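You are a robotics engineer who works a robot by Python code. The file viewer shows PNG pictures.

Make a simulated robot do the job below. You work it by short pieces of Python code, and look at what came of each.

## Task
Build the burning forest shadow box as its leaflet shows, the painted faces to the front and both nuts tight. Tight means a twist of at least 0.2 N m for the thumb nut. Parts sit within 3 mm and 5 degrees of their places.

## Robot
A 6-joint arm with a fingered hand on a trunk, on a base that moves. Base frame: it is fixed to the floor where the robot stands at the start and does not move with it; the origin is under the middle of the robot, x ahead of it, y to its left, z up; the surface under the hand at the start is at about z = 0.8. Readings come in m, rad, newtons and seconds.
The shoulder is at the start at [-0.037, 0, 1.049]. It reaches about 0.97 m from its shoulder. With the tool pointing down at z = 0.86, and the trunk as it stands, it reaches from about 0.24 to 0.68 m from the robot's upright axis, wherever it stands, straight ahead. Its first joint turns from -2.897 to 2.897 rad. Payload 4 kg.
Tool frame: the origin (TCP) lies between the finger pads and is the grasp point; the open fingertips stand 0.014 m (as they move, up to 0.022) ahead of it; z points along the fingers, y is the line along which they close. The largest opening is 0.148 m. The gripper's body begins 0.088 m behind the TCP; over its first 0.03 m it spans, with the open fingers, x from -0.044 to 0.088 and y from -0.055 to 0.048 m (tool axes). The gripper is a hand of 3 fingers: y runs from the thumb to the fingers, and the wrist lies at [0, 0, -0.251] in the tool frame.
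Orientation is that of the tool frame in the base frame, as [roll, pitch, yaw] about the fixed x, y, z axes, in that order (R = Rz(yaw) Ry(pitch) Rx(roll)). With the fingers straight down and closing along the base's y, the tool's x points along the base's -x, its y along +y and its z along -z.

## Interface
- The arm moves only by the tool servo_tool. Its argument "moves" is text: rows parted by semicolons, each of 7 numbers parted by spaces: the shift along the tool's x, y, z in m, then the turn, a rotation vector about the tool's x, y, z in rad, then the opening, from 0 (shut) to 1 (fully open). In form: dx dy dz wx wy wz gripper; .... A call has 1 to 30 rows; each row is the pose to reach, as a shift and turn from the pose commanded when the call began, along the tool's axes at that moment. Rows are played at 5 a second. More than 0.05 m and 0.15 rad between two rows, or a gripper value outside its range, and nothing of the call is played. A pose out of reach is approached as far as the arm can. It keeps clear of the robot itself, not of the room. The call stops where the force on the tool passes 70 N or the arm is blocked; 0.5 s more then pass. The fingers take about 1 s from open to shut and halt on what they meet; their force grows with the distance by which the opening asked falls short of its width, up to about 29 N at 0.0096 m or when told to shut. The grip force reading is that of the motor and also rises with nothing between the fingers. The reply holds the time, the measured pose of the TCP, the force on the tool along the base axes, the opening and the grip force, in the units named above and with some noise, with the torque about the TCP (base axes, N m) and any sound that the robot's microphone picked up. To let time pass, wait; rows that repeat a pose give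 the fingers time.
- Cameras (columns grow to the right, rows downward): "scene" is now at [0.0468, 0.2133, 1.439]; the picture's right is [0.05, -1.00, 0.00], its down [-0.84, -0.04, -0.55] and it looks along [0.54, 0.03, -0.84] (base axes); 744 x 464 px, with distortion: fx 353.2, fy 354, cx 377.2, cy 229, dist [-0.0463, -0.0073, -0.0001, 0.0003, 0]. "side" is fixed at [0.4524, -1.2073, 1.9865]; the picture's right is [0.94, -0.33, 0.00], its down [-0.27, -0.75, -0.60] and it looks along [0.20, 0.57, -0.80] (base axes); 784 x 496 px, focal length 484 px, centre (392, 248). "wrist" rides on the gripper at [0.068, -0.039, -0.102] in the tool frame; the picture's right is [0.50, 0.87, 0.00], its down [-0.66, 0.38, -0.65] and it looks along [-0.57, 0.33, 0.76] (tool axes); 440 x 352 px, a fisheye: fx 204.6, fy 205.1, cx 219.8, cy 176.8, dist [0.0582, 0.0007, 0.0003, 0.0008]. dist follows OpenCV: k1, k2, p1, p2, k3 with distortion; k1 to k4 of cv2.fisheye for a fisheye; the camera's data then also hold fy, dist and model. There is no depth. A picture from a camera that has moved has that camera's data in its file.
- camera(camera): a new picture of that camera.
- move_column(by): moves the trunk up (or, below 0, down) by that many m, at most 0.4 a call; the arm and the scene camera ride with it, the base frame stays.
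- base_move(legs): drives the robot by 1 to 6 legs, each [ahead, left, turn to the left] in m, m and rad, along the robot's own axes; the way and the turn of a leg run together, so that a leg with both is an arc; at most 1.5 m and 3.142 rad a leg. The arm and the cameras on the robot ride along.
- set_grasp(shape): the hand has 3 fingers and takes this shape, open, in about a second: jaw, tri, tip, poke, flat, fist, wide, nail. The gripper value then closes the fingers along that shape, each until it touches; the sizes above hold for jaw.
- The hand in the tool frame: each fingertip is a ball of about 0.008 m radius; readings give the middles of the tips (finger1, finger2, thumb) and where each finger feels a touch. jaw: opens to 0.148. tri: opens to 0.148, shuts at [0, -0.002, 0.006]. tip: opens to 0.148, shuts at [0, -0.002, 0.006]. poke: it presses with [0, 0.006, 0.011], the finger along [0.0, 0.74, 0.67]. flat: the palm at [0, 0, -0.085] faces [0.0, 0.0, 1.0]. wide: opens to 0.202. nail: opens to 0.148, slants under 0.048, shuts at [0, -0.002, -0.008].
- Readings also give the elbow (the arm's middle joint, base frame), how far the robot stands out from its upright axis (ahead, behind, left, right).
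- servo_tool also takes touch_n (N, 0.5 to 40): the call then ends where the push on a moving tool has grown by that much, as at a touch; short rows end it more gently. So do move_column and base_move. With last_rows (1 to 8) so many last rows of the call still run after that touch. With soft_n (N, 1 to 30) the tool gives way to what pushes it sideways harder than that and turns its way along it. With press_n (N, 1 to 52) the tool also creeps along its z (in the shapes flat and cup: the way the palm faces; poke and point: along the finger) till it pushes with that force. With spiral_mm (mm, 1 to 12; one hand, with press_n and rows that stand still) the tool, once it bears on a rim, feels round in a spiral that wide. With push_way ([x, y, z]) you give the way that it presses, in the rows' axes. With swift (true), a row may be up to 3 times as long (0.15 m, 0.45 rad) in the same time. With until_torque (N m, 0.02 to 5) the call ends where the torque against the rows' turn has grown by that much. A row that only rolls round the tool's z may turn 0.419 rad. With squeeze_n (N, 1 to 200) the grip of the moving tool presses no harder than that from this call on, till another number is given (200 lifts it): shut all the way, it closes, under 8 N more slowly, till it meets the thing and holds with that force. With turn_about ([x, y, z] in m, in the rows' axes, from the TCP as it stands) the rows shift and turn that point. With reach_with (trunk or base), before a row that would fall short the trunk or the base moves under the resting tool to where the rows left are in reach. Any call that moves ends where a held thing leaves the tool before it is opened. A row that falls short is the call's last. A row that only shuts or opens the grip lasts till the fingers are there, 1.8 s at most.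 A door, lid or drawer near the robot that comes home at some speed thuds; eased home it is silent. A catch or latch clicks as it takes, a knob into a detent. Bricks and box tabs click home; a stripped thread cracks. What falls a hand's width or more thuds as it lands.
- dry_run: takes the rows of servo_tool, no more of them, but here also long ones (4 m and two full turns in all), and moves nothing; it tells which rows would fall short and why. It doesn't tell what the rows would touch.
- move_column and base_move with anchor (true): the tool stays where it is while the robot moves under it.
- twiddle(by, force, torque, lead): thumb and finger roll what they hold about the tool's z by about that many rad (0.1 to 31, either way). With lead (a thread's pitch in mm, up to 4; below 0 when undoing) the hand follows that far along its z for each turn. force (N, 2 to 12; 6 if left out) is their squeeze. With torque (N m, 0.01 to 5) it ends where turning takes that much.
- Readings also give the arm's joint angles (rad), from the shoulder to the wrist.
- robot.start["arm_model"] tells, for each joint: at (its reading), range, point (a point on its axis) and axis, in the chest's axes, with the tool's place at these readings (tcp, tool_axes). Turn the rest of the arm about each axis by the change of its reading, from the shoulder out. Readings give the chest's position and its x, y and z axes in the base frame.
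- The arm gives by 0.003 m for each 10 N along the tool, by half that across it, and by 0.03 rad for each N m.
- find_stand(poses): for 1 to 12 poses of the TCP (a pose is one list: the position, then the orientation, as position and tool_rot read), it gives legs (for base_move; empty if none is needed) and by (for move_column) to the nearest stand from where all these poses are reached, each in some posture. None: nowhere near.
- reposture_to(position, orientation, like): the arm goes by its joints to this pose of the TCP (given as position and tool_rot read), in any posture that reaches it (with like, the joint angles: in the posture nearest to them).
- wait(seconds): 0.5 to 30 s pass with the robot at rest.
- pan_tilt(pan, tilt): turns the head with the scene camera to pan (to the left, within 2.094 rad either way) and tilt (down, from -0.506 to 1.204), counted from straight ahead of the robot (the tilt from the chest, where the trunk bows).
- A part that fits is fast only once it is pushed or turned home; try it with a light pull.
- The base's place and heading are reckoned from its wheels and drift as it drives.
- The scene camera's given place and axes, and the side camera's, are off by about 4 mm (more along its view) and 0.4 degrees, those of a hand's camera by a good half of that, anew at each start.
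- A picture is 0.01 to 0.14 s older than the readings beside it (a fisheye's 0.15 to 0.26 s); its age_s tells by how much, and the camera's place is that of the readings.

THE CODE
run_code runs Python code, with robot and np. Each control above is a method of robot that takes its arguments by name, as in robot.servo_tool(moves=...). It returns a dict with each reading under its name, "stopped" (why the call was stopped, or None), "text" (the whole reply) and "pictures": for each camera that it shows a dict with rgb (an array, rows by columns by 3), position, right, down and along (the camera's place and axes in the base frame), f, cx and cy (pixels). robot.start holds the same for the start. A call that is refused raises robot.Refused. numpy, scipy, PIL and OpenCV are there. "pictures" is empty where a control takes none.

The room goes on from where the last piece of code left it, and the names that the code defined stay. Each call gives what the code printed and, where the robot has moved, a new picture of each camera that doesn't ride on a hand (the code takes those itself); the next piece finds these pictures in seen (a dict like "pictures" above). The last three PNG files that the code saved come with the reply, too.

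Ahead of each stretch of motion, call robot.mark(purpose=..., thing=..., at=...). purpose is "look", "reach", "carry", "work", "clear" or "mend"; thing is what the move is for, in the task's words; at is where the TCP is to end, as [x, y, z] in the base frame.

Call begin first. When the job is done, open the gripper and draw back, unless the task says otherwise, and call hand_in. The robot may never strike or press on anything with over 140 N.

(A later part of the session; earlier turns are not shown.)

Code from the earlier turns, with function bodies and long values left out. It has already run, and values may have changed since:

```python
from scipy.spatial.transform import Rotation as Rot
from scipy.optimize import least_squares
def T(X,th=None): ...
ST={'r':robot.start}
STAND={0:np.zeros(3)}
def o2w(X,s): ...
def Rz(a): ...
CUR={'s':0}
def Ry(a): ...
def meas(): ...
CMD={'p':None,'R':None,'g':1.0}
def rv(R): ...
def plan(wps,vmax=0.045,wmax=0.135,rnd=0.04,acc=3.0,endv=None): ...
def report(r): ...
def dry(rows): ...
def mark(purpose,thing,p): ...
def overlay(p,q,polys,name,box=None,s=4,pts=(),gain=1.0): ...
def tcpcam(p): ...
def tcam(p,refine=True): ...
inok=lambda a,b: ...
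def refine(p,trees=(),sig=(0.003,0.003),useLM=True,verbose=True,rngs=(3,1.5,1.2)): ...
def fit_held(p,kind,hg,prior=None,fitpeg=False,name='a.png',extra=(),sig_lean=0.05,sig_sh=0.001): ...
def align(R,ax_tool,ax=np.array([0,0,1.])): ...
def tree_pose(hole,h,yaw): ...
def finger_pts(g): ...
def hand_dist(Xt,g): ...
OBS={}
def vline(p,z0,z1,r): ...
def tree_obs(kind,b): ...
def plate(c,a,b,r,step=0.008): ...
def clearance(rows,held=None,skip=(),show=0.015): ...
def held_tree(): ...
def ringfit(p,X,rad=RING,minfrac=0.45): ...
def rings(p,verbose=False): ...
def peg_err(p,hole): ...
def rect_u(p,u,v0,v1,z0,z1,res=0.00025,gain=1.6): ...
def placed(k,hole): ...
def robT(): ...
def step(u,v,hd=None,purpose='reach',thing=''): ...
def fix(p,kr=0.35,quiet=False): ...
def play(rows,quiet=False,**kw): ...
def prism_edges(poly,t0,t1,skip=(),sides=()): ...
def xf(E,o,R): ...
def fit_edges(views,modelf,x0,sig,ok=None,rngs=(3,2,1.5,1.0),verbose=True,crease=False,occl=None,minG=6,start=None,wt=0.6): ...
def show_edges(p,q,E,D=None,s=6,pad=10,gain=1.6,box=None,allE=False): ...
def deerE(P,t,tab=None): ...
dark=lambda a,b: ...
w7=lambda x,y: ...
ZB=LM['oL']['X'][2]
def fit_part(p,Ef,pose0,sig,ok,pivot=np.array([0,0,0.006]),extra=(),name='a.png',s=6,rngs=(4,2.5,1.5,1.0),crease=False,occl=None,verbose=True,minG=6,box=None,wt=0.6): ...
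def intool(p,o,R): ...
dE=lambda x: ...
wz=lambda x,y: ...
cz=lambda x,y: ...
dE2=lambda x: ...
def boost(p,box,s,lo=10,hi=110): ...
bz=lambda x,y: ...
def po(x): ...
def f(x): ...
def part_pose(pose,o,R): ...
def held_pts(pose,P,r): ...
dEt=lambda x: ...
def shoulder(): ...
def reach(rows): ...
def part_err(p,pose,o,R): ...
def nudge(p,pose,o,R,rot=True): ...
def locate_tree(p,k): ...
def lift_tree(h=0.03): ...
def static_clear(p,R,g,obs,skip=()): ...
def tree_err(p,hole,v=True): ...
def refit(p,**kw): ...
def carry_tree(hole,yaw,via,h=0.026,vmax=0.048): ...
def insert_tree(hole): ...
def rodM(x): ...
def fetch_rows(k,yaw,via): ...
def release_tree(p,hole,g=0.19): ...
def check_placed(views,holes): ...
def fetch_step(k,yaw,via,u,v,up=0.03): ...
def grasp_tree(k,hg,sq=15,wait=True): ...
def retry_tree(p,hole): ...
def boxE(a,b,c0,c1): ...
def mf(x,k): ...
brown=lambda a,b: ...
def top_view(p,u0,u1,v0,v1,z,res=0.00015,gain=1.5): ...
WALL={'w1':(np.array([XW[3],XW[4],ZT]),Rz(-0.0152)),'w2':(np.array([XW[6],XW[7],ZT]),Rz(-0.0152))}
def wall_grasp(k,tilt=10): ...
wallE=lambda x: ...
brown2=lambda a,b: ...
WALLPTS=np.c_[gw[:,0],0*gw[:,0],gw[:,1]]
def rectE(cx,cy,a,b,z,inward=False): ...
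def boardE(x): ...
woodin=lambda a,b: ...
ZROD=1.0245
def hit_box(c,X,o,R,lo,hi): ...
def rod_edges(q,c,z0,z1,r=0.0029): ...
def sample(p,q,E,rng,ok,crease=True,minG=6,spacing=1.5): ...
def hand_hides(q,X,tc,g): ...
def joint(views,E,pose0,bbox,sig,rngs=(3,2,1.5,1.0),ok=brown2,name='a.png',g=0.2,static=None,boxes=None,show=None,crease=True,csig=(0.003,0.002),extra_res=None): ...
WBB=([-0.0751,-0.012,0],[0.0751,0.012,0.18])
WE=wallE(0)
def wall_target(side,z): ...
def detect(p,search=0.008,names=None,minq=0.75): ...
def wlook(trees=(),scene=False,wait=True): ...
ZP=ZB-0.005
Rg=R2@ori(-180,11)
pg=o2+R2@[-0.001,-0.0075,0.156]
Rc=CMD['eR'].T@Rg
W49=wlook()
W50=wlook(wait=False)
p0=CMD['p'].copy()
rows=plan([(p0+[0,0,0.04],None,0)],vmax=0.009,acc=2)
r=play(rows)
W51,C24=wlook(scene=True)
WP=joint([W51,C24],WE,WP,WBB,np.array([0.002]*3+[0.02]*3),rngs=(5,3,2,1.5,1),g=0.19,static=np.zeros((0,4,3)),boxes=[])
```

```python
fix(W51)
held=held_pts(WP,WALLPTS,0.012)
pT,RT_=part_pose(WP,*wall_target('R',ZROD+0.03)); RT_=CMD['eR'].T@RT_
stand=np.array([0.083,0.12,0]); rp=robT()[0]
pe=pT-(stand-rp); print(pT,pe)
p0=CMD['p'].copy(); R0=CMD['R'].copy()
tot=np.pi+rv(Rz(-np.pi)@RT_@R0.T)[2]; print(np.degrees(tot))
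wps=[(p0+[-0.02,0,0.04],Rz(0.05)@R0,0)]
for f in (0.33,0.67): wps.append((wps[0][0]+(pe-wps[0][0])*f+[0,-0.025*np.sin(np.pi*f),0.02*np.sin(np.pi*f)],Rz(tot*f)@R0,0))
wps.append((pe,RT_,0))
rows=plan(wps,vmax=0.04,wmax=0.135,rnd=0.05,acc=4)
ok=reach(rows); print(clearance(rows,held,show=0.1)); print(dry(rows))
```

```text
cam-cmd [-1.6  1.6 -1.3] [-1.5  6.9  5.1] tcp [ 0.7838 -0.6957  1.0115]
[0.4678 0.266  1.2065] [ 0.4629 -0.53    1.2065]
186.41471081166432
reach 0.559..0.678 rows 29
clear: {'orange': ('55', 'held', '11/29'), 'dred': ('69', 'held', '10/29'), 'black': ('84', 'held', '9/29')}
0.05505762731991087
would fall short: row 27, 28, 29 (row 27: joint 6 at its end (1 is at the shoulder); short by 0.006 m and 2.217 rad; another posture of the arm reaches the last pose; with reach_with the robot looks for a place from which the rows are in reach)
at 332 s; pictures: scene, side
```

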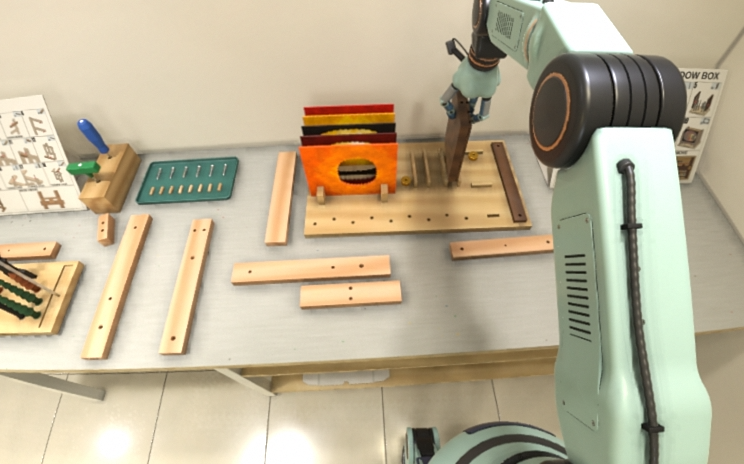

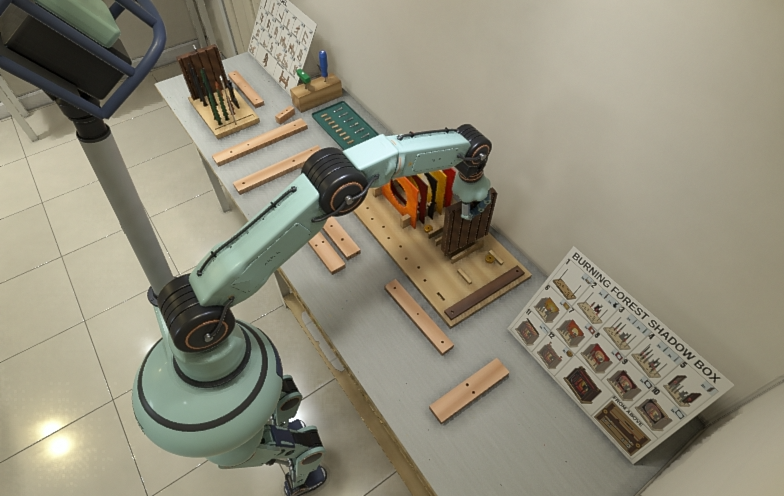

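```python
am=robot.start['arm_model']; print(am); print(ST['r']['joint angles'])
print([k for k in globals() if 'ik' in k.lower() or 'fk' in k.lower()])
```

```text
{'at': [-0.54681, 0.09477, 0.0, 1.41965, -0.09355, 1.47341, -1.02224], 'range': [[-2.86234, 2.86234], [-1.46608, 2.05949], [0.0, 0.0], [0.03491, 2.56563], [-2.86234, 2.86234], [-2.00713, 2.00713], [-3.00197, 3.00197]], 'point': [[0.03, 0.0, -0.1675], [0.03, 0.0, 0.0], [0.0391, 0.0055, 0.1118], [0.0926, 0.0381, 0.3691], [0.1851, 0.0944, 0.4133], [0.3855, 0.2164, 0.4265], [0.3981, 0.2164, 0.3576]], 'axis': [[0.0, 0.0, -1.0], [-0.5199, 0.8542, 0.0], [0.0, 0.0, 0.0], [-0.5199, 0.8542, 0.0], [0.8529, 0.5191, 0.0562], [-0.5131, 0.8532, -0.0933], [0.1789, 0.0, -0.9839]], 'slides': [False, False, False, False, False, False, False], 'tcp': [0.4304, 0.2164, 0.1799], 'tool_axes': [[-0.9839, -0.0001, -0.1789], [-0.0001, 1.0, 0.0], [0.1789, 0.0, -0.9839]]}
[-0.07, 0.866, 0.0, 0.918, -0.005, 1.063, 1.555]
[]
at 332 s; pictures: none, as the robot has not moved
```

```python
AT=np.array(am['at']); AP=np.array(am['point']); AX=np.array(am['axis']); RNG=np.array(am['range']); JI=[0,1,3,4,5,6]
def fk(q,pts=False):
    R=np.eye(3); t=np.zeros(3); P=[]
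    for i in JI:
        P.append(R@AP[i]+t); Ri=Rot.from_rotvec(AX[i]/np.linalg.norm(AX[i])*(q[i]-AT[i])).as_matrix(); t=t+R@(AP[i]-Ri@AP[i]); R=R@Ri
    return (R@np.array(am['tcp'])+t,R@np.array(am['tool_axes']).T)+((np.array(P),) if pts else ())
def chest(shift=(0,0,0)):
    r=ST['r']; s=STAND[CUR['s']]; o=T(o2w(np.array(r['chest position']),s)); A=np.array([T(o2w(np.array(r['chest position'])+np.array(a),s))-o for a in r['chest axes']]).T
    return o+shift,A
def ik(p,R,q0,shift=(0,0,0)):
    o,A=chest(shift); pc=A.T@(p-o); Rc=A.T@R
    def f(z):
        q=np.zeros(7); q[JI]=z; a,b=fk(q); return np.r_[a-pc,0.2*Rot.from_matrix(b@Rc.T).as_rotvec()]
    s=least_squares(f,np.array(q0)[JI]); q=np.zeros(7); q[JI]=s.x; return q,np.linalg.norm(s.fun)
def joints(rows,shift=(0,0,0),q0=None,quiet=False):
    q=np.array(ST['r']['joint angles']) if q0 is None else q0; Qs=[]; er=0
    for p,R,g in rows: q,e=ik(p,R,q,shift); Qs.append(q); er=max(er,e)
    Qs=np.array(Qs); m=np.minimum(Qs-RNG[:,0],RNG[:,1]-Qs)[:,JI]
    if not quiet: print('joints end',Qs[-1].round(2),'margins',m.min(0).round(2),'err %.4f'%er,'max step %.2f'%(abs(np.diff(Qs,axis=0)).max() if len(Qs)>1 else 0))
    return m.min()>0.04 and er<0.001,Qs
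o,A=chest(); a,b=fk(np.array(ST['r']['joint angles'])); print(o+A@a,meas()[0],rv(A@b@meas()[1].T))
ok,Qs=joints(rows); print(Qs[-8:].round(2))
for dv in (0.146,0.25,0.35,0.45):
  for dz in (0,-0.02):
    print(dv,dz,end=' '); joints([(np.array([0.4629,rp[1]+dv,1.2065+dz]),RT_,0)],q0=Qs[-1])
```

```text
[ 0.7809 -0.6955  1.014 ] [ 0.7806 -0.697   1.0141] [-0.0001  0.0005  0.0001]
joints end [-0.45  0.15  0.    1.59  0.    1.49 -1.31] margins [2.41 1.21 0.89 2.66 0.51 1.45] err 0.0000 max step 0.15
[[-0.25  0.25  0.    1.49  0.11  1.43 -0.84]
 [-0.28  0.23  0.    1.51  0.09  1.45 -0.93]
 [-0.32  0.22  0.    1.53  0.07  1.46 -1.02]
 [-0.35  0.2   0.    1.55  0.05  1.47 -1.11]
 [-0.39  0.18  0.    1.56  0.03  1.48 -1.19]
 [-0.42  0.16  0.    1.58  0.01  1.49 -1.25]
 [-0.44  0.15  0.    1.59  0.    1.49 -1.29]
 [-0.45  0.15  0.    1.59  0.    1.49 -1.31]]
0.146 0 joints end [-0.45  0.15  0.    1.59  0.    1.49 -1.31] margins [2.41 1.61 0.98 2.86 0.51 1.69] err 0.0000 max step 0.00
0.146 -0.02 joints end [-0.45  0.16  0.    1.63 -0.    1.44 -1.31] margins [2.41 1.62 0.93 2.86 0.57 1.69] err 0.0000 max step 0.00
0.25 0 joints end [-0.65  0.28  0.    1.42  0.02  1.53 -1.11] margins [2.21 1.74 1.14 2.84 0.48 1.89] err 0.0000 max step 0.00
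0.25 -0.02 joints end [-0.65  0.28  0.    1.47  0.02  1.48 -1.11] margins [2.21 1.75 1.09 2.84 0.53 1.89] err 0.0000 max step 0.00
0.35 0 joints end [-0.81  0.45  0.    1.16  0.03  1.61 -0.95] margins [2.05 1.61 1.13 2.83 0.4  2.05] err 0.0000 max step 0.00
0.35 -0.02 joints end [-0.81  0.46  0.    1.21  0.03  1.55 -0.96] margins [2.05 1.6  1.18 2.83 0.45 2.05] err 0.0000 max step 0.00
0.45 0 joints end [-0.93  0.74  0.    0.69  0.04  1.8  -0.82] margins [1.93 1.32 0.65 2.82 0.21 2.18] err 0.0000 max step 0.00
0.45 -0.02 joints end [-0.93  0.72  0.    0.78  0.04  1.73 -0.83] margins [1.93 1.34 0.74 2.82 0.28 2.18] err 0.0000 max step 0.00
at 332 s; pictures: none, as the robot has not moved
```

```python
def rowtxt(rows):
    out=[]; prev=np.zeros(3)
    for p,R,g in rows:
        w=rv(CMD['R'].T@R); n=np.linalg.norm(w)
        if n>1.5:
            w2=w*(n-2*np.pi)/n
            if np.linalg.norm(w2-prev)<np.linalg.norm(w-prev): w=w2
        prev=w; out.append(' '.join('%.5f'%a for a in list((p-CMD['p'])@CMD['R'])+list(w)+[min(1,max(0,g))]))
    return ';'.join(out)
t=dry(rows); print(t)
if 'short' not in t:
    mark('carry','right side wall',pe); r=play(rows); print(r['fingertips'])
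    W52=wlook()
    WP=joint([W52],WE,WP,WBB,np.array([0.002]*3+[0.02]*3),rngs=(5,3,2,1.5,1),g=0.19,static=np.zeros((0,4,3)),boxes=[])
    print(WP)
```

```text
every row is in reach
t338.0 meas [ 0.4571 -0.5322  1.2066] d-cmd(mm) [-5.8 -2.2  0.1] rot(mrad) [ 3. -2.  2.] F [ 0.2  0.4 -3.9] M [ 0.05 -0.05  0.  ] open 0.0259 gf 29.1 
    touch: [-, -, [-0.0001, -0.0215, 0.0057]]
    joints allow a turn about the tool's z of: [4.189, -1.571]
[[0.0005, 0.0077, 0.0028], [-0.0094, 0.0074, 0.0009], [0.0001, -0.0259, 0.0054]]
joint [('wp', 407, 0.16)] in-hand change [-0.5  0.1  0.1] [-0.18 -0.42  1.17] sd [0.75 0.73 0.84]
(array([-0.029 , -0.008 ,  0.1494]), array([[ 0.9745,  0.1055,  0.198 ],
       [ 0.1081, -0.9941, -0.0025],
       [ 0.1965,  0.0239, -0.9802]]))
at 339 s; pictures: scene, side, a.png
```

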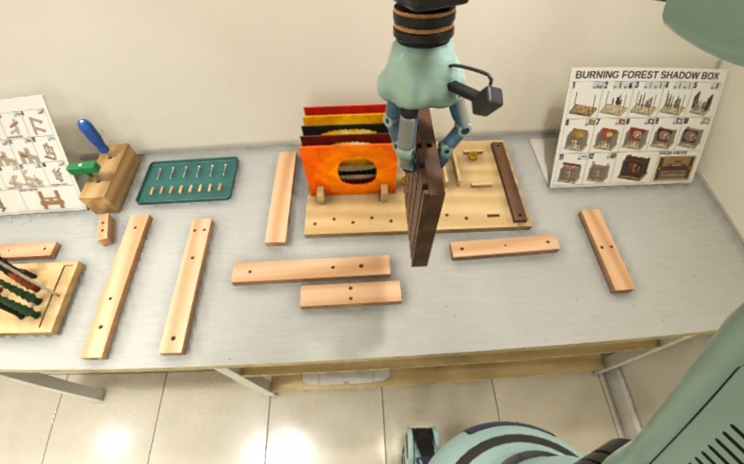

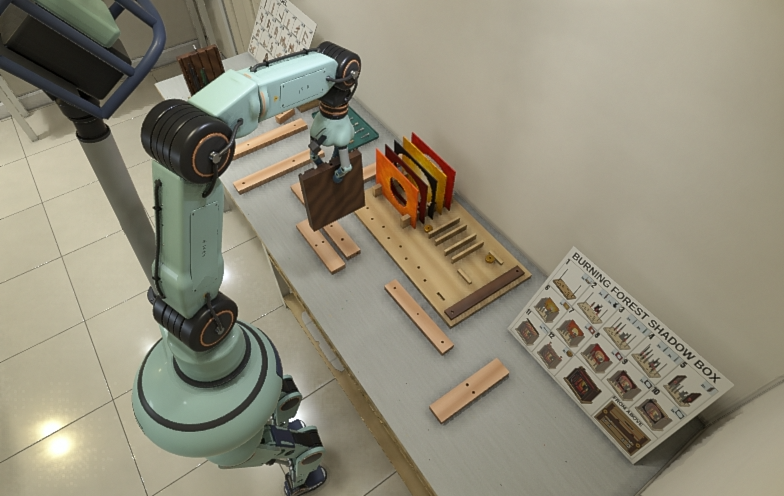

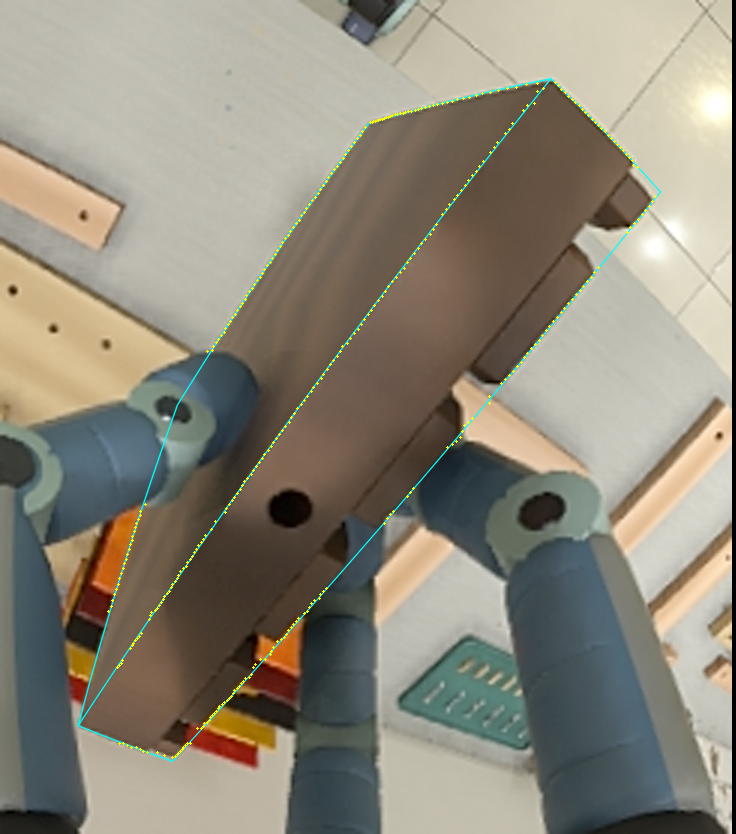

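```python
C25=step(0.083,0.12,None,'carry','right side wall')
W53=wlook(wait=False)
WP=joint([W53,C25],WE,WP,WBB,np.array([0.002]*3+[0.02]*3),rngs=(5,3,2,1.5,1),g=0.19,show=[((0,0,440,352),2),((330,30,560,350),3)])
print(WP); e,w=part_err(W53,WP,*wall_target('R',ZROD))
```

```text
drive [-0.073  0.793] 0.0 stopped None [0.0469, 0.1713, 0.135] clock 345.9
stand 9 [ 0.0049 -0.0099  0.0436] n 22 med 0.12 max 0.33 robot uv [0.0872 0.1447] hd -0.0984
t346.4 meas [0.4679 0.2858 1.2076] d-cmd(mm) [-4.2 -4.5  1.1] rot(mrad) [ 4. -0.  3.] F [ 0.8  0.5 -4.2] M [ 0.02 -0.02 -0.01] open 0.0259 gf 29.5 
    mean force: [0.19, -0.2, -3.3]
    touch: [-, -, [0.0, -0.0217, 0.0053]]
joint [('wp', 429, 0.16), ('ws', 173, 0.19), ('sp', 226, 0.22), ('ss', 320, 0.17)] in-hand change [0.  0.1 0.2] [ 0.06 -0.09  0.14] sd [0.34 0.17 0.45]
(array([-0.0292, -0.0081,  0.1496]), array([[ 0.9739,  0.1078,  0.1995],
       [ 0.1103, -0.9939, -0.0011],
       [ 0.1982,  0.023 , -0.9799]]))
part - target mm [ 1.4  20.27 28.7 ] deg [ 0.09 -0.86 -1.42]
at 346 s; pictures: scene, side, a.png
```

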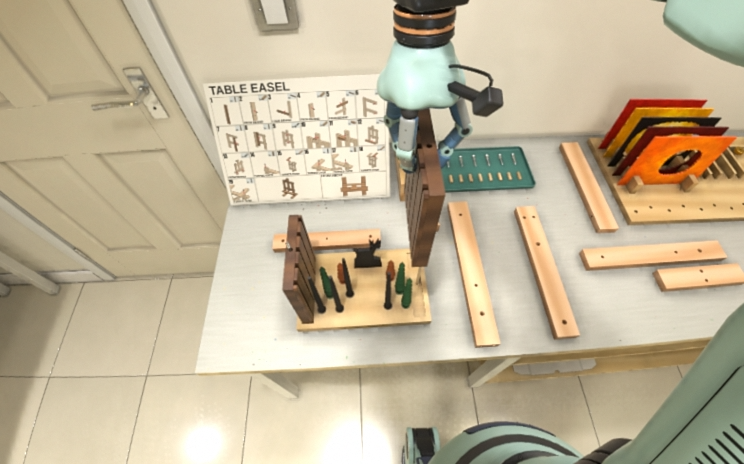

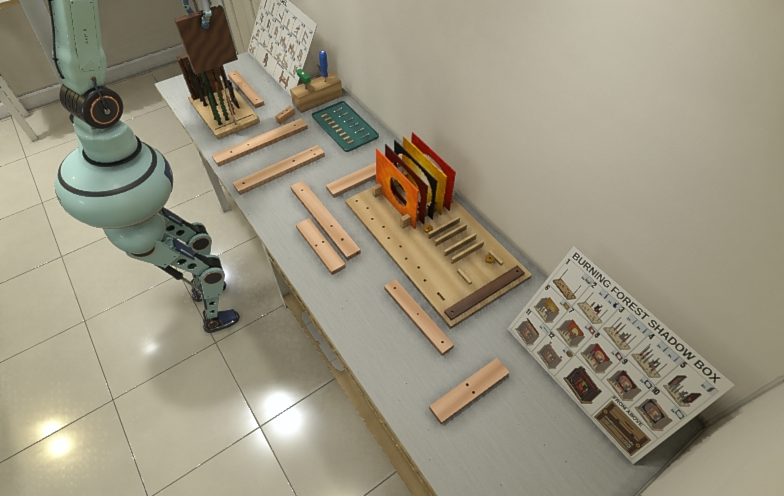

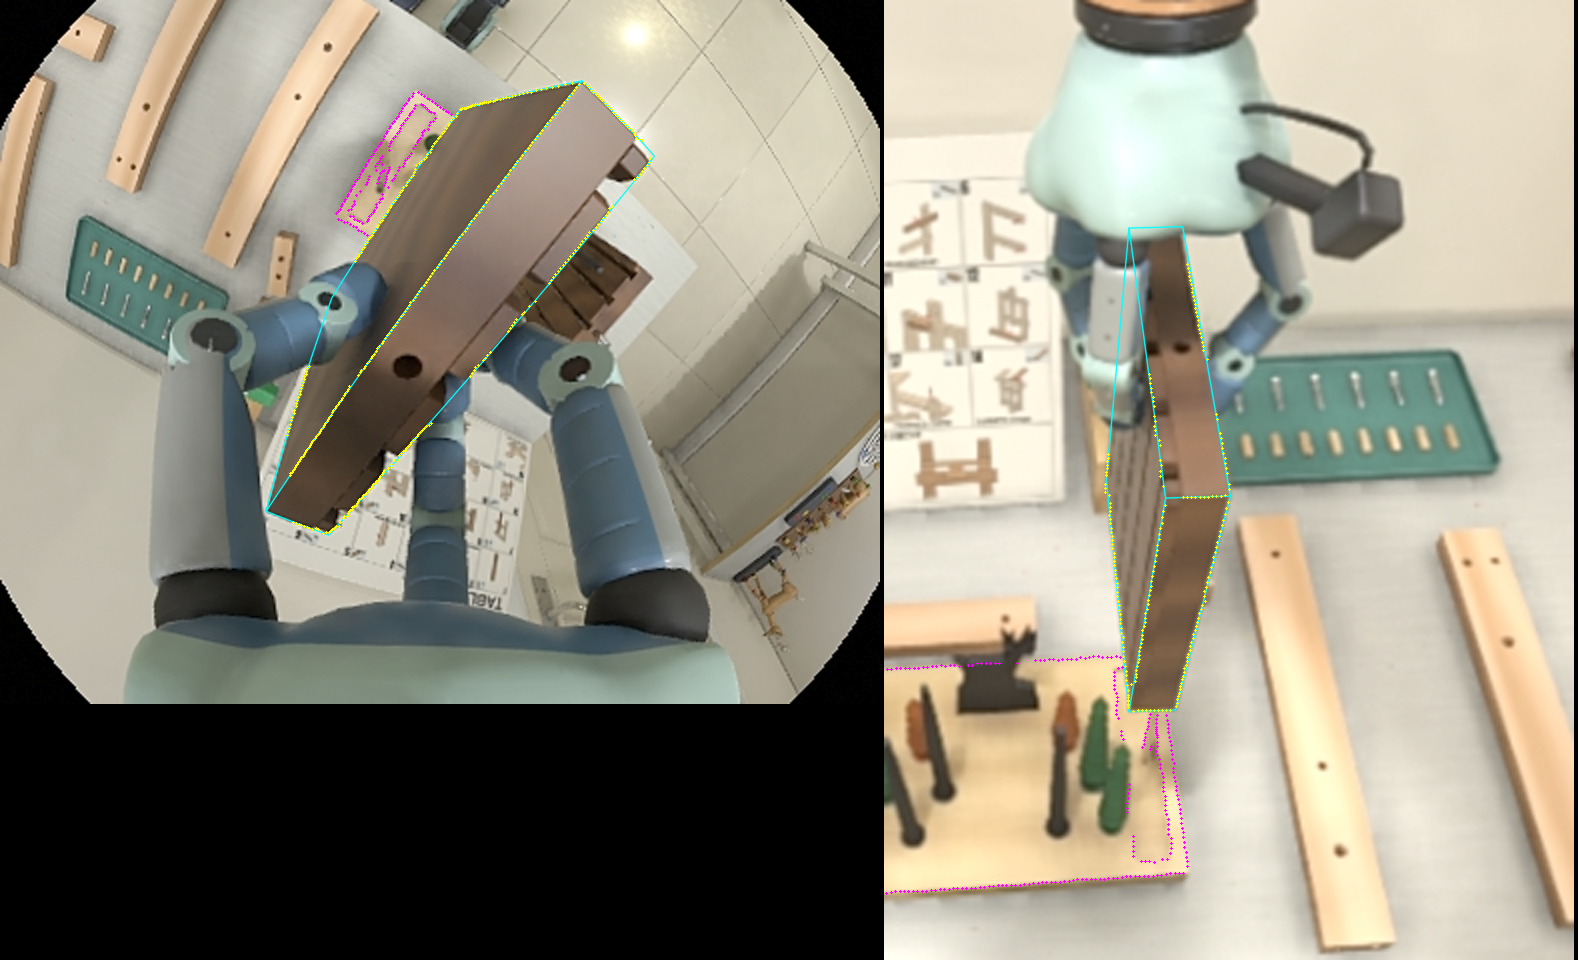

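```python
fix(W53)
pn,Rn=nudge(W53,WP,*wall_target('R',ZROD+0.006))
mark('carry','right side wall',pn)
rows=plan([(pn+[0,0,0.008],Rn,0),(pn,Rn,0)],vmax=0.012,rnd=0.008,acc=2)
r=play(rows)
W54,C26=wlook(scene=True)
WP=joint([W54,C26],WE,WP,WBB,np.array([0.001]*3+[0.01]*3),g=0.19,show=[((100,20,340,280),3),((370,130,460,340),4)])
e,w=part_err(W54,WP,*wall_target('R',ZROD))
a,Rt=tcpcam(W54); pw=(a+Rt@WP[0],Rt@WP[1]); t_=np.linspace(0,2*np.pi,30)
overlay(W54,tcam(W54),[np.c_[0.0035*np.cos(t_),0.003+0.0035*np.sin(t_),0.18+0*t_]@pw[1].T+pw[0]],'b.png',(170,150,240,220),10);
```

```text
cam-cmd [-5.3 -4.4 -0.9] [ 2.  -1.4  2.3] tcp [0.4668 0.2858 1.2056]
t347.6 meas [0.4684 0.2674 1.184 ] d-cmd(mm) [0.9 1.6 1.1] rot(mrad) [ 0. -3. -2.] F [ 0.2  0.1 -3.7] M [-0.01  0.03 -0.01] open 0.0259 gf 28.9 
    touch: [-, -, [0.0006, -0.022, 0.0051]]
    joints allow a turn about the tool's z of: [4.363, -1.571]
joint [('wp', 431, 0.13), ('ws', 130, 0.13), ('sp', 212, 0.19), ('ss', 341, 0.18)] in-hand change [0.1 0.1 0.5] [-0.    0.07  0.08] sd [0.33 0.17 0.44]
part - target mm [1.35 0.87 6.24] deg [-0.09 -0.2  -0.25]
at 348 s; pictures: scene, side, a.png, b.png
```

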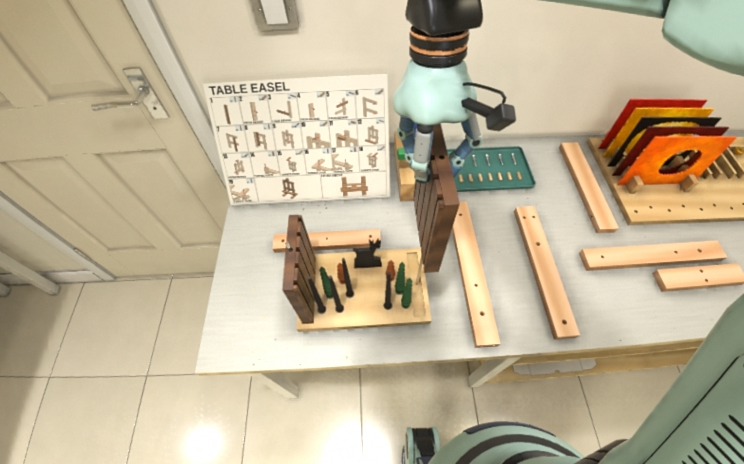

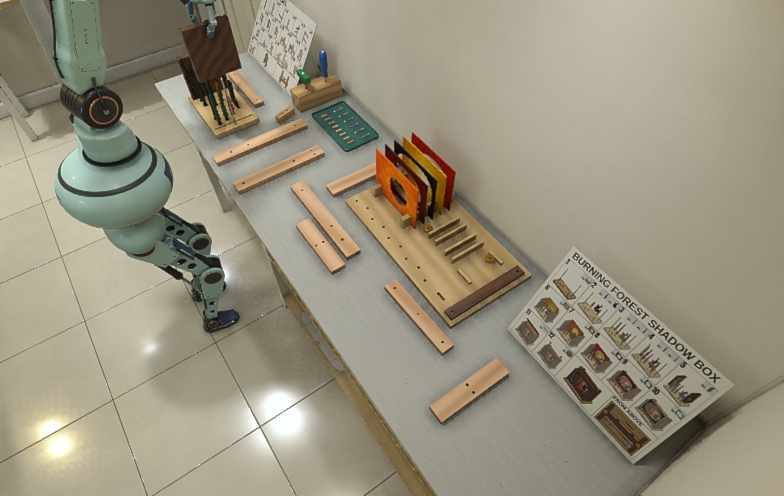

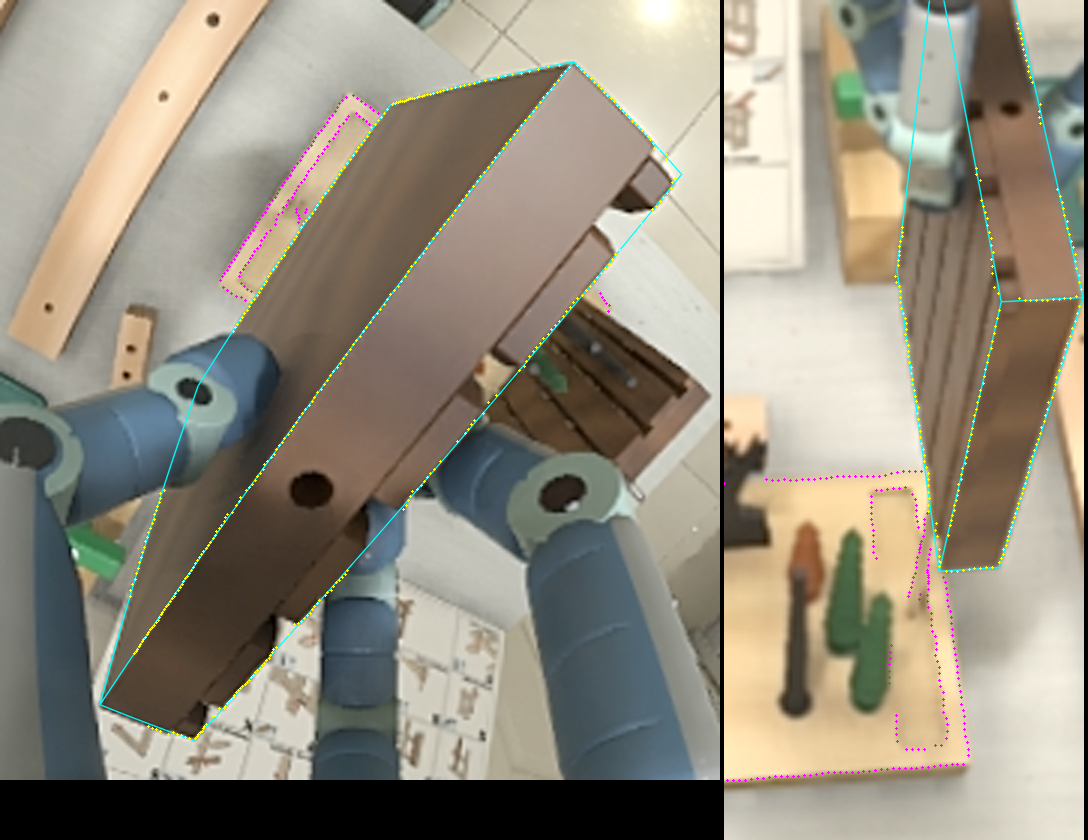

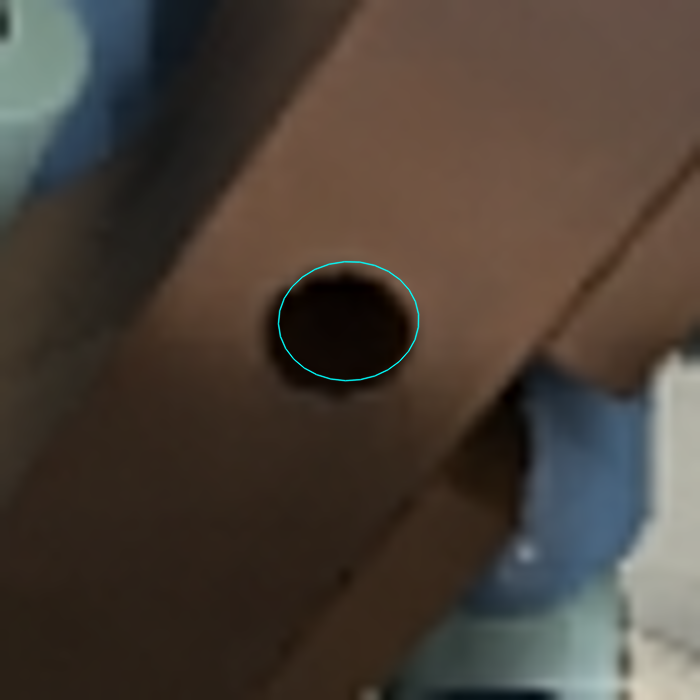

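```python
fix(W54)
o_,R_=wall_target('R',ZROD+0.0025); o_=o_+[-0.0004,0,0]
pn,Rn=nudge(W54,WP,o_,R_)
r=play([((CMD['p']+pn)/2+[0,0,0.001],Rn,0),(pn,Rn,0)])
W55,C27=wlook(scene=True)
WP=joint([W55,C27],WE,WP,WBB,np.array([0.001]*3+[0.01]*3),g=0.19,name=None)
e,w=part_err(W55,WP,*wall_target('R',ZROD))
```

```text
cam-cmd [1.  1.  0.7] [ 0.2 -5.4 -1.5] tcp [0.4685 0.2668 1.1836]
t348.9 meas [0.4672 0.2647 1.1803] d-cmd(mm) [ 0.  -0.9  0.4] rot(mrad) [1. 2. 2.] F [-0.2  0.7 -3.8] M [ 0.06 -0.03 -0.01] open 0.0259 gf 29.4 
    touch: [-, -, [-0.0001, -0.0212, 0.0053]]
    joints allow a turn about the tool's z of: [4.363, -1.571]
joint [('wp', 427, 0.13), ('ws', 131, 0.14), ('sp', 209, 0.17), ('ss', 344, 0.18)] in-hand change [-0.   0.   0.1] [0.02 0.   0.02] sd [0.32 0.17 0.43]
part - target mm [-2.02 -1.16  1.54] deg [-0.01  0.3   0.25]
at 349 s; pictures: scene, side
```

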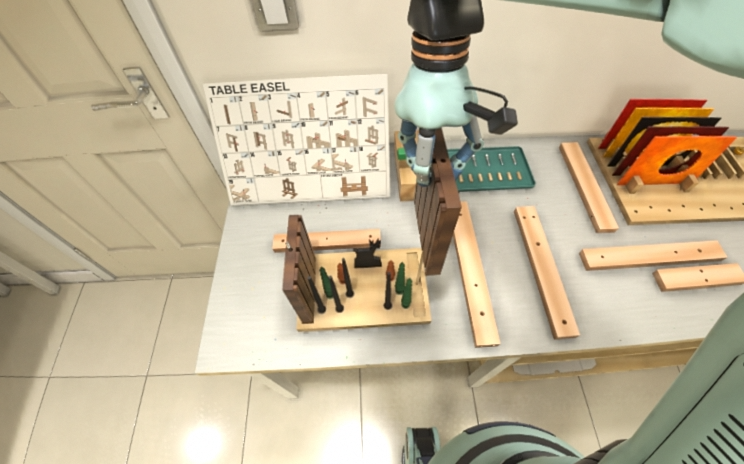

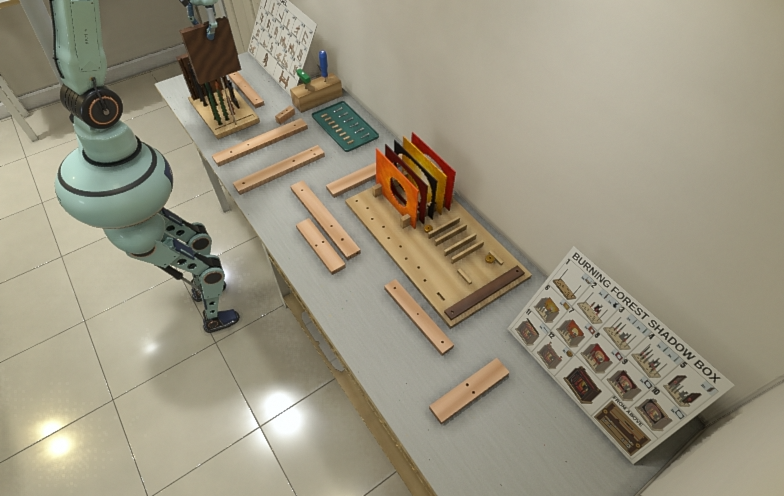

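```python
a,Rt=tcpcam(W55); print('cam-cmd',((a-CMD['p'])*1000).round(1),(rv(Rt@CMD['R'].T)*1000).round(1))
r=play([(CMD['p']+[0.0012,0.0008,0],CMD['R'],0)])
W56,C28=wlook(scene=True)
WP=joint([W56,C28],WE,WP,WBB,np.array([0.001]*3+[0.01]*3),g=0.19,name=None)
e,w=part_err(W56,WP,*wall_target('R',ZROD))
```

```text
cam-cmd [-0.8 -1.1 -0.9] [0.3 1.7 3.7]
t349.8 meas [0.4683 0.2668 1.1806] d-cmd(mm) [-0.1  0.4  0.7] rot(mrad) [1. 2. 2.] F [ 0.2 -0.2 -4.1] M [ 0.03 -0.06 -0.02] open 0.0259 gf 28.8 
    touch: [-, -, [-0.0005, -0.0222, 0.0048]]
    joints allow a turn about the tool's z of: [4.363, -1.571]
joint [('wp', 437, 0.14), ('ws', 126, 0.15), ('sp', 209, 0.16), ('ss', 346, 0.18)] in-hand change [ 0. -0.  0.] [ 0. -0. -0.] sd [0.32 0.17 0.42]
part - target mm [-0.79 -0.18  1.35] deg [-0.03  0.33  0.27]
at 350 s; pictures: scene, side
```

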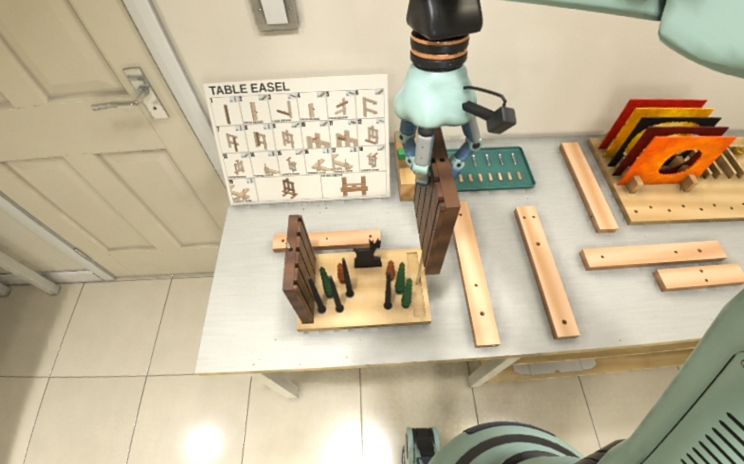

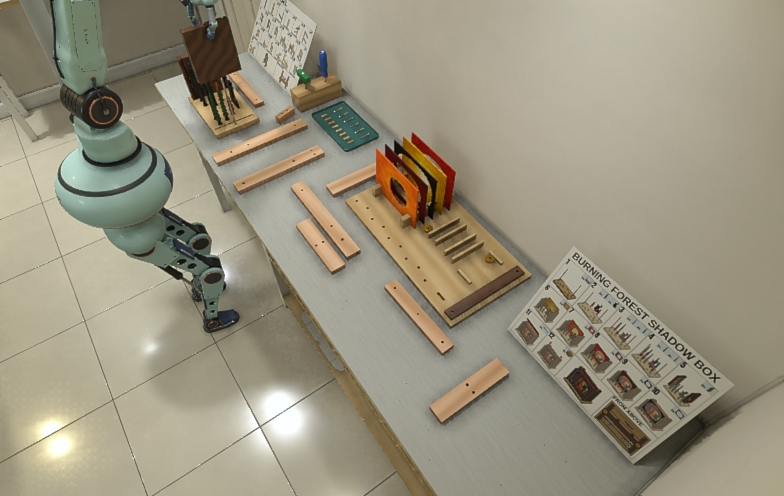

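```python
p0=CMD['p'].copy(); m0=meas()[0].copy()
mark('carry','right side wall',p0-[0,0,0.2064])
rows=[(p0+[0.0003,0.0001,-z],CMD['R'],0) for z in (0.002,0.004,0.007,0.011,0.016,0.021)]
r=play(rows,touch_n=3.5); print('descent',((meas()[0]-m0)*1000).round(1))
W57,C29=wlook(scene=True); report(ST['r'])
WP=joint([W57,C29],WE,WP,WBB,np.array([0.001]*3+[0.01]*3),g=0.19,name=None)
e,w=part_err(W57,WP,*wall_target('R',ZROD))
```

```text
t352.2 meas [0.4682 0.2653 1.166 ] d-cmd(mm) [-0.5 -1.2  7.1] rot(mrad) [1. 2. 2.] F [-0.2  0.5 -3.5] M [0.04 0.02 0.04] open 0.026 gf 29.5 | STOP: stopped in row 6: the force on the tool changed by as much as was asked; the commanded pose now lies on the row's line, as far along as the tool got
    touch: [-, -, [-0.0007, -0.0222, 0.0049]]
    joints allow a turn about the tool's z of: [4.363, -1.571]
descent [ -0.   -1.4 -14.6]
t352.7 meas [0.4683 0.2654 1.1662] d-cmd(mm) [-0.4 -1.2  0.9] rot(mrad) [1. 2. 2.] F [ 0.1 -0.3 -3.8] M [ 0.01 -0.    0.  ] open 0.026 gf 28.9 
    mean force: [-0.16, -0.33, -3.94]
    touch: [-, -, [0.0002, -0.0223, 0.0047]]
joint [('wp', 432, 0.12), ('ws', 136, 0.15), ('sp', 194, 0.15), ('ss', 337, 0.18)] in-hand change [-0.   0.  -0.1] [ 0.   -0.08  0.09] sd [0.31 0.17 0.45]
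part - target mm [ -0.79  -0.3  -13.64] deg [-0.01  0.25  0.19]
at 353 s; pictures: scene, side
```

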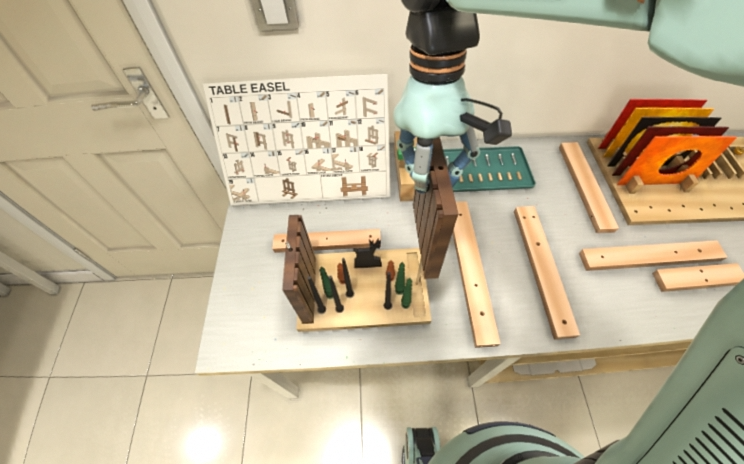

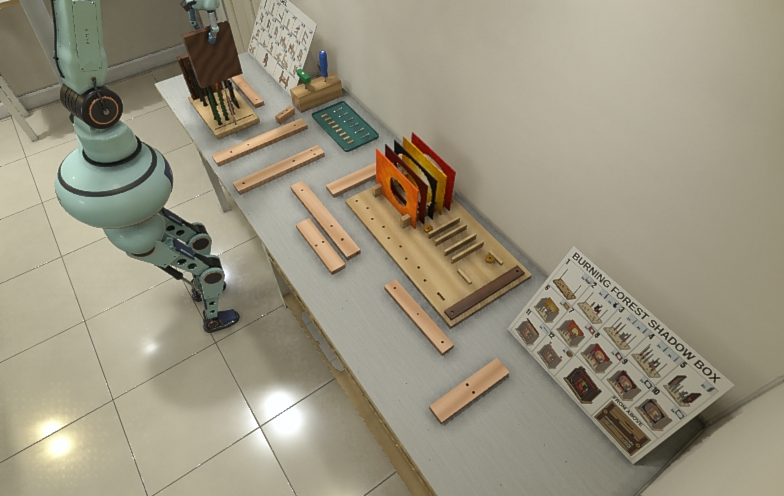

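```python
p0=CMD['p'].copy(); m0=meas()[0].copy()
dz=ZROD-0.0136-(ZB+0.007)
Rn=Ry(-0.002)@Rz(-0.001)@CMD['R']
rows=plan([(p0+[0.0003,0.0002,-dz],Rn,0)],vmax=0.012,acc=1.5)
held=held_pts(WP,WALLPTS,0.012); ST['gmin']=0.2; clearance(rows,held,skip=('rodR',)); ST['gmin']=0
r=play(rows,touch_n=8); print('descent',((meas()[0]-m0)*1000).round(1))
W58,C30=wlook(scene=True); report(ST['r'])
WP=joint([W58,C30],WE,WP,WBB,np.array([0.001]*3+[0.01]*3),g=0.19,show=[((100,20,340,280),3),((370,160,470,340),4)])
e,w=part_err(W58,WP,*wall_target('R',ZB))
```

```text
clear: {'gR': ('13', 'held', '17/17'), 'gF': ('3', 'held', '17/17')}
t360.2 meas [0.4672 0.2666 0.985 ] d-cmd(mm) [-1.8 -0.2 -1.1] rot(mrad) [-1.  5.  4.] F [-4.  -0.  -2.4] M [ 0.02 -0.01 -0.07] open 0.026 gf 29.3 
    touch: [-, -, [-0.0008, -0.0206, 0.0052]]
    joints allow a turn about the tool's z of: [4.363, -1.571]
descent [  -1.1    1.2 -181.2]
t360.7 meas [0.4672 0.2666 0.9851] d-cmd(mm) [-1.9 -0.2 -1. ] rot(mrad) [-1.  5.  4.] F [-3.4  0.  -3.7] M [ 0.03 -0.01 -0.04] open 0.0259 gf 29.6 
    mean force: [-2.6, -0.79, -2.71]
    touch: [-, -, [-0.0022, -0.0214, 0.0047]]
joint [('wp', 425, 0.14), ('ws', 234, 0.2), ('sp', 111, 0.18), ('ss', 248, 0.2)] in-hand change [0.1 0.1 0. ] [ 0.04 -0.29  0.12] sd [0.25 0.14 0.29]
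part - target mm [-0.16  0.78  6.68] deg [-0.14  0.04  0.02]
at 361 s; pictures: scene, side, a.png
```

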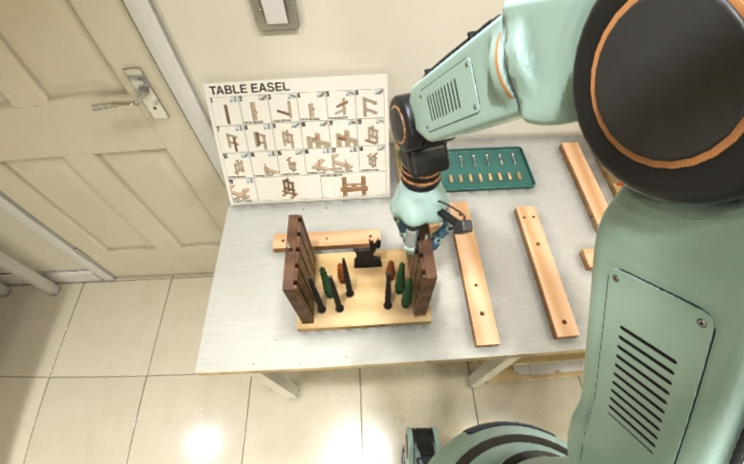

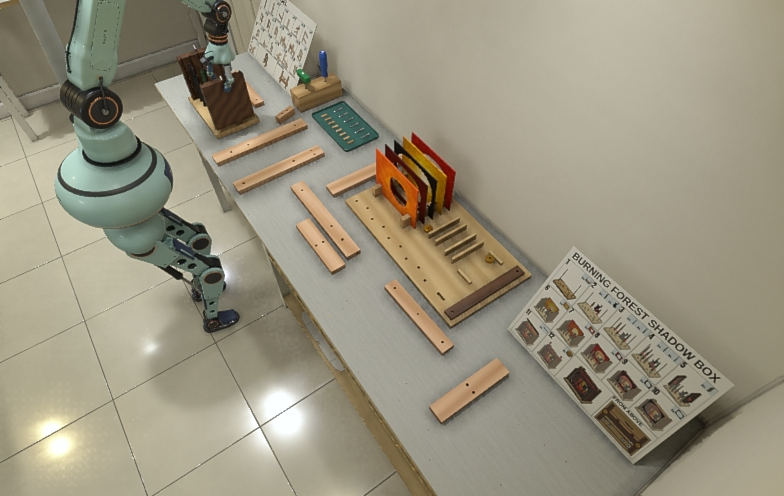

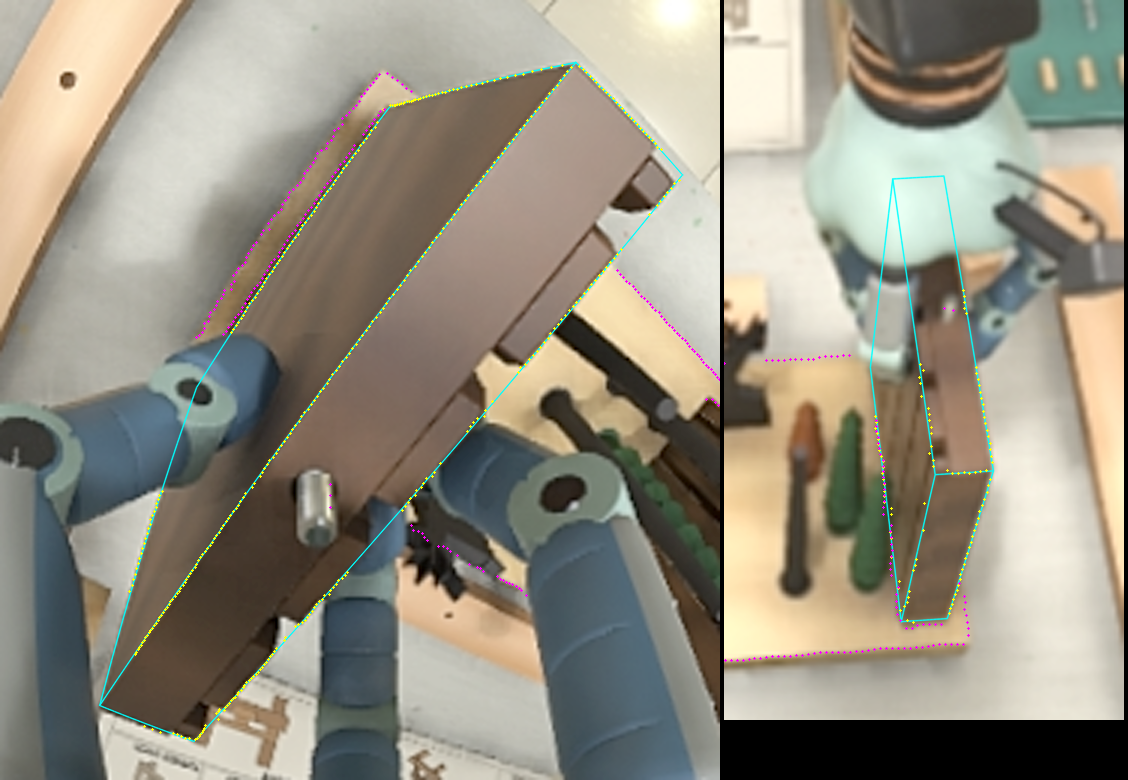

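```python
p0=CMD['p'].copy(); m0=meas()[0].copy()
rows=[(p0+[-0.0008,-0.0006,-z],CMD['R'],0) for z in (0.002,0.005,0.008,0.011,0.013,0.0148)]
r=play(rows,touch_n=10); print('descent',((meas()[0]-m0)*1000).round(1))
W59,C31=wlook(scene=True); report(ST['r'])
WP=joint([W59,C31],WE,WP,WBB,np.array([0.001]*3+[0.01]*3),g=0.19,name=None)
e,w=part_err(W59,WP,*wall_target('R',ZP))
a,Rt=tcpcam(W59)
for g in (0.25,0.3,0.35,0.4): print(g,static_clear(a+[0,-0.002,0],Rt,g,OBS,skip=('rodR',)))
```

```text
t362.4 meas [0.4682 0.2662 0.9781] d-cmd(mm) [-0.  -0.   6.8] rot(mrad) [-1.  5.  4.] F [-3.   1.2 -4. ] M [ 0.01 -0.   -0.06] open 0.0259 gf 29.2 | STOP: stopped in row 6: the force on the tool changed by as much as was asked; the commanded pose now lies on the row's line, as far along as the tool got
    touch: [-, -, [-0.001, -0.0213, 0.0042]]
    joints allow a turn about the tool's z of: [4.363, -1.571]
descent [ 1.  -0.4 -7. ]
t362.9 meas [0.4682 0.2662 0.9781] d-cmd(mm) [-0. -0. -1.] rot(mrad) [-1.  5.  4.] F [-3.5  0.1 -2.6] M [ 0.02 -0.02  0.01] open 0.0259 gf 28.6 
    mean force: [-2.38, -0.39, -2.85]
    touch: [-, -, [-0.0008, -0.0207, 0.0049]]
joint [('wp', 423, 0.18), ('ws', 194, 0.22), ('sp', 114, 0.17), ('ss', 223, 0.18)] in-hand change [-0.   0.3 -0.2] [0.01 0.07 0.12] sd [0.24 0.16 0.3 ]
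part - target mm [-0.31  0.54  3.72] deg [-0.15  0.17 -0.07]
0.25 (np.float64(0.01716126371811682), 'gR', 'f1')
0.3 (np.float64(0.017745990553983383), 'gR', 'f1')
0.35 (np.float64(0.015451441893563643), 'gF', 'f1')
0.4 (np.float64(0.013460453358636363), 'gF', 'f1')
at 363 s; pictures: scene, side
```

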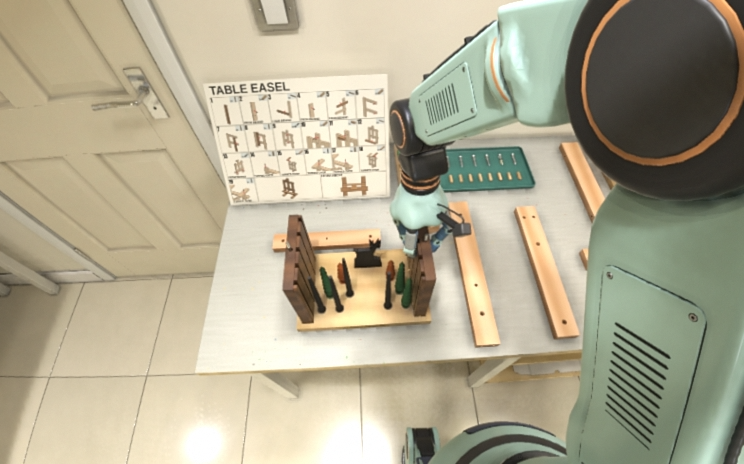

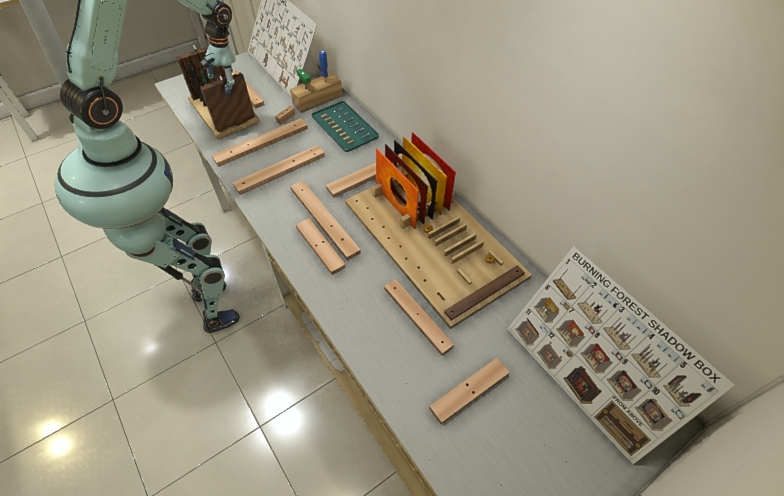

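```python
p0=CMD['p'].copy(); m0=meas()[0].copy()
mark('work','right side wall',p0-[0,0,0.004])
rows=[(p0+[-0.0007,-0.0003,-z],CMD['R'],0) for z in (0.0015,0.003,0.0045,0.0058,0.0068)]
r=play(rows,touch_n=11); print('descent',((meas()[0]-m0)*1000).round(1))
W60,C32=wlook(scene=True); report(ST['r'])
WP=joint([W60,C32],WE,WP,WBB,np.array([0.001]*3+[0.01]*3),g=0.19,name=None)
e,w=part_err(W60,WP,*wall_target('R',ZP))
```

```text
t364.1 meas [0.4679 0.2666 0.9742] d-cmd(mm) [0.4 0.8 1.9] rot(mrad) [-0.  2.  4.] F [-0.1  1.   2. ] M [ 0.01 -0.   -0.03] open 0.0259 gf 29.2 
    touch: [-, -, [0.0004, -0.0209, 0.0054]]
    joints allow a turn about the tool's z of: [4.363, -1.571]
descent [-0.3  0.5 -3.9]
t364.6 meas [0.4679 0.2666 0.9742] d-cmd(mm) [0.4 0.8 1.9] rot(mrad) [-0.  2.  4.] F [-0.2 -0.5  1.9] M [-0.01 -0.03 -0.01] open 0.0259 gf 29.4 
    mean force: [-0.42, -0.53, 2.34]
    touch: [-, -, [-0.0012, -0.021, 0.0045]]
joint [('wp', 398, 0.12), ('ws', 182, 0.16), ('sp', 112, 0.14), ('ss', 247, 0.18)] in-hand change [-0.1 -0.2  0. ] [ 0.11 -0.2   0.13] sd [0.23 0.15 0.32]
part - target mm [ 0.6  -0.32 -0.77] deg [-0.21 -0.14 -0.09]
at 365 s; pictures: scene, side
```

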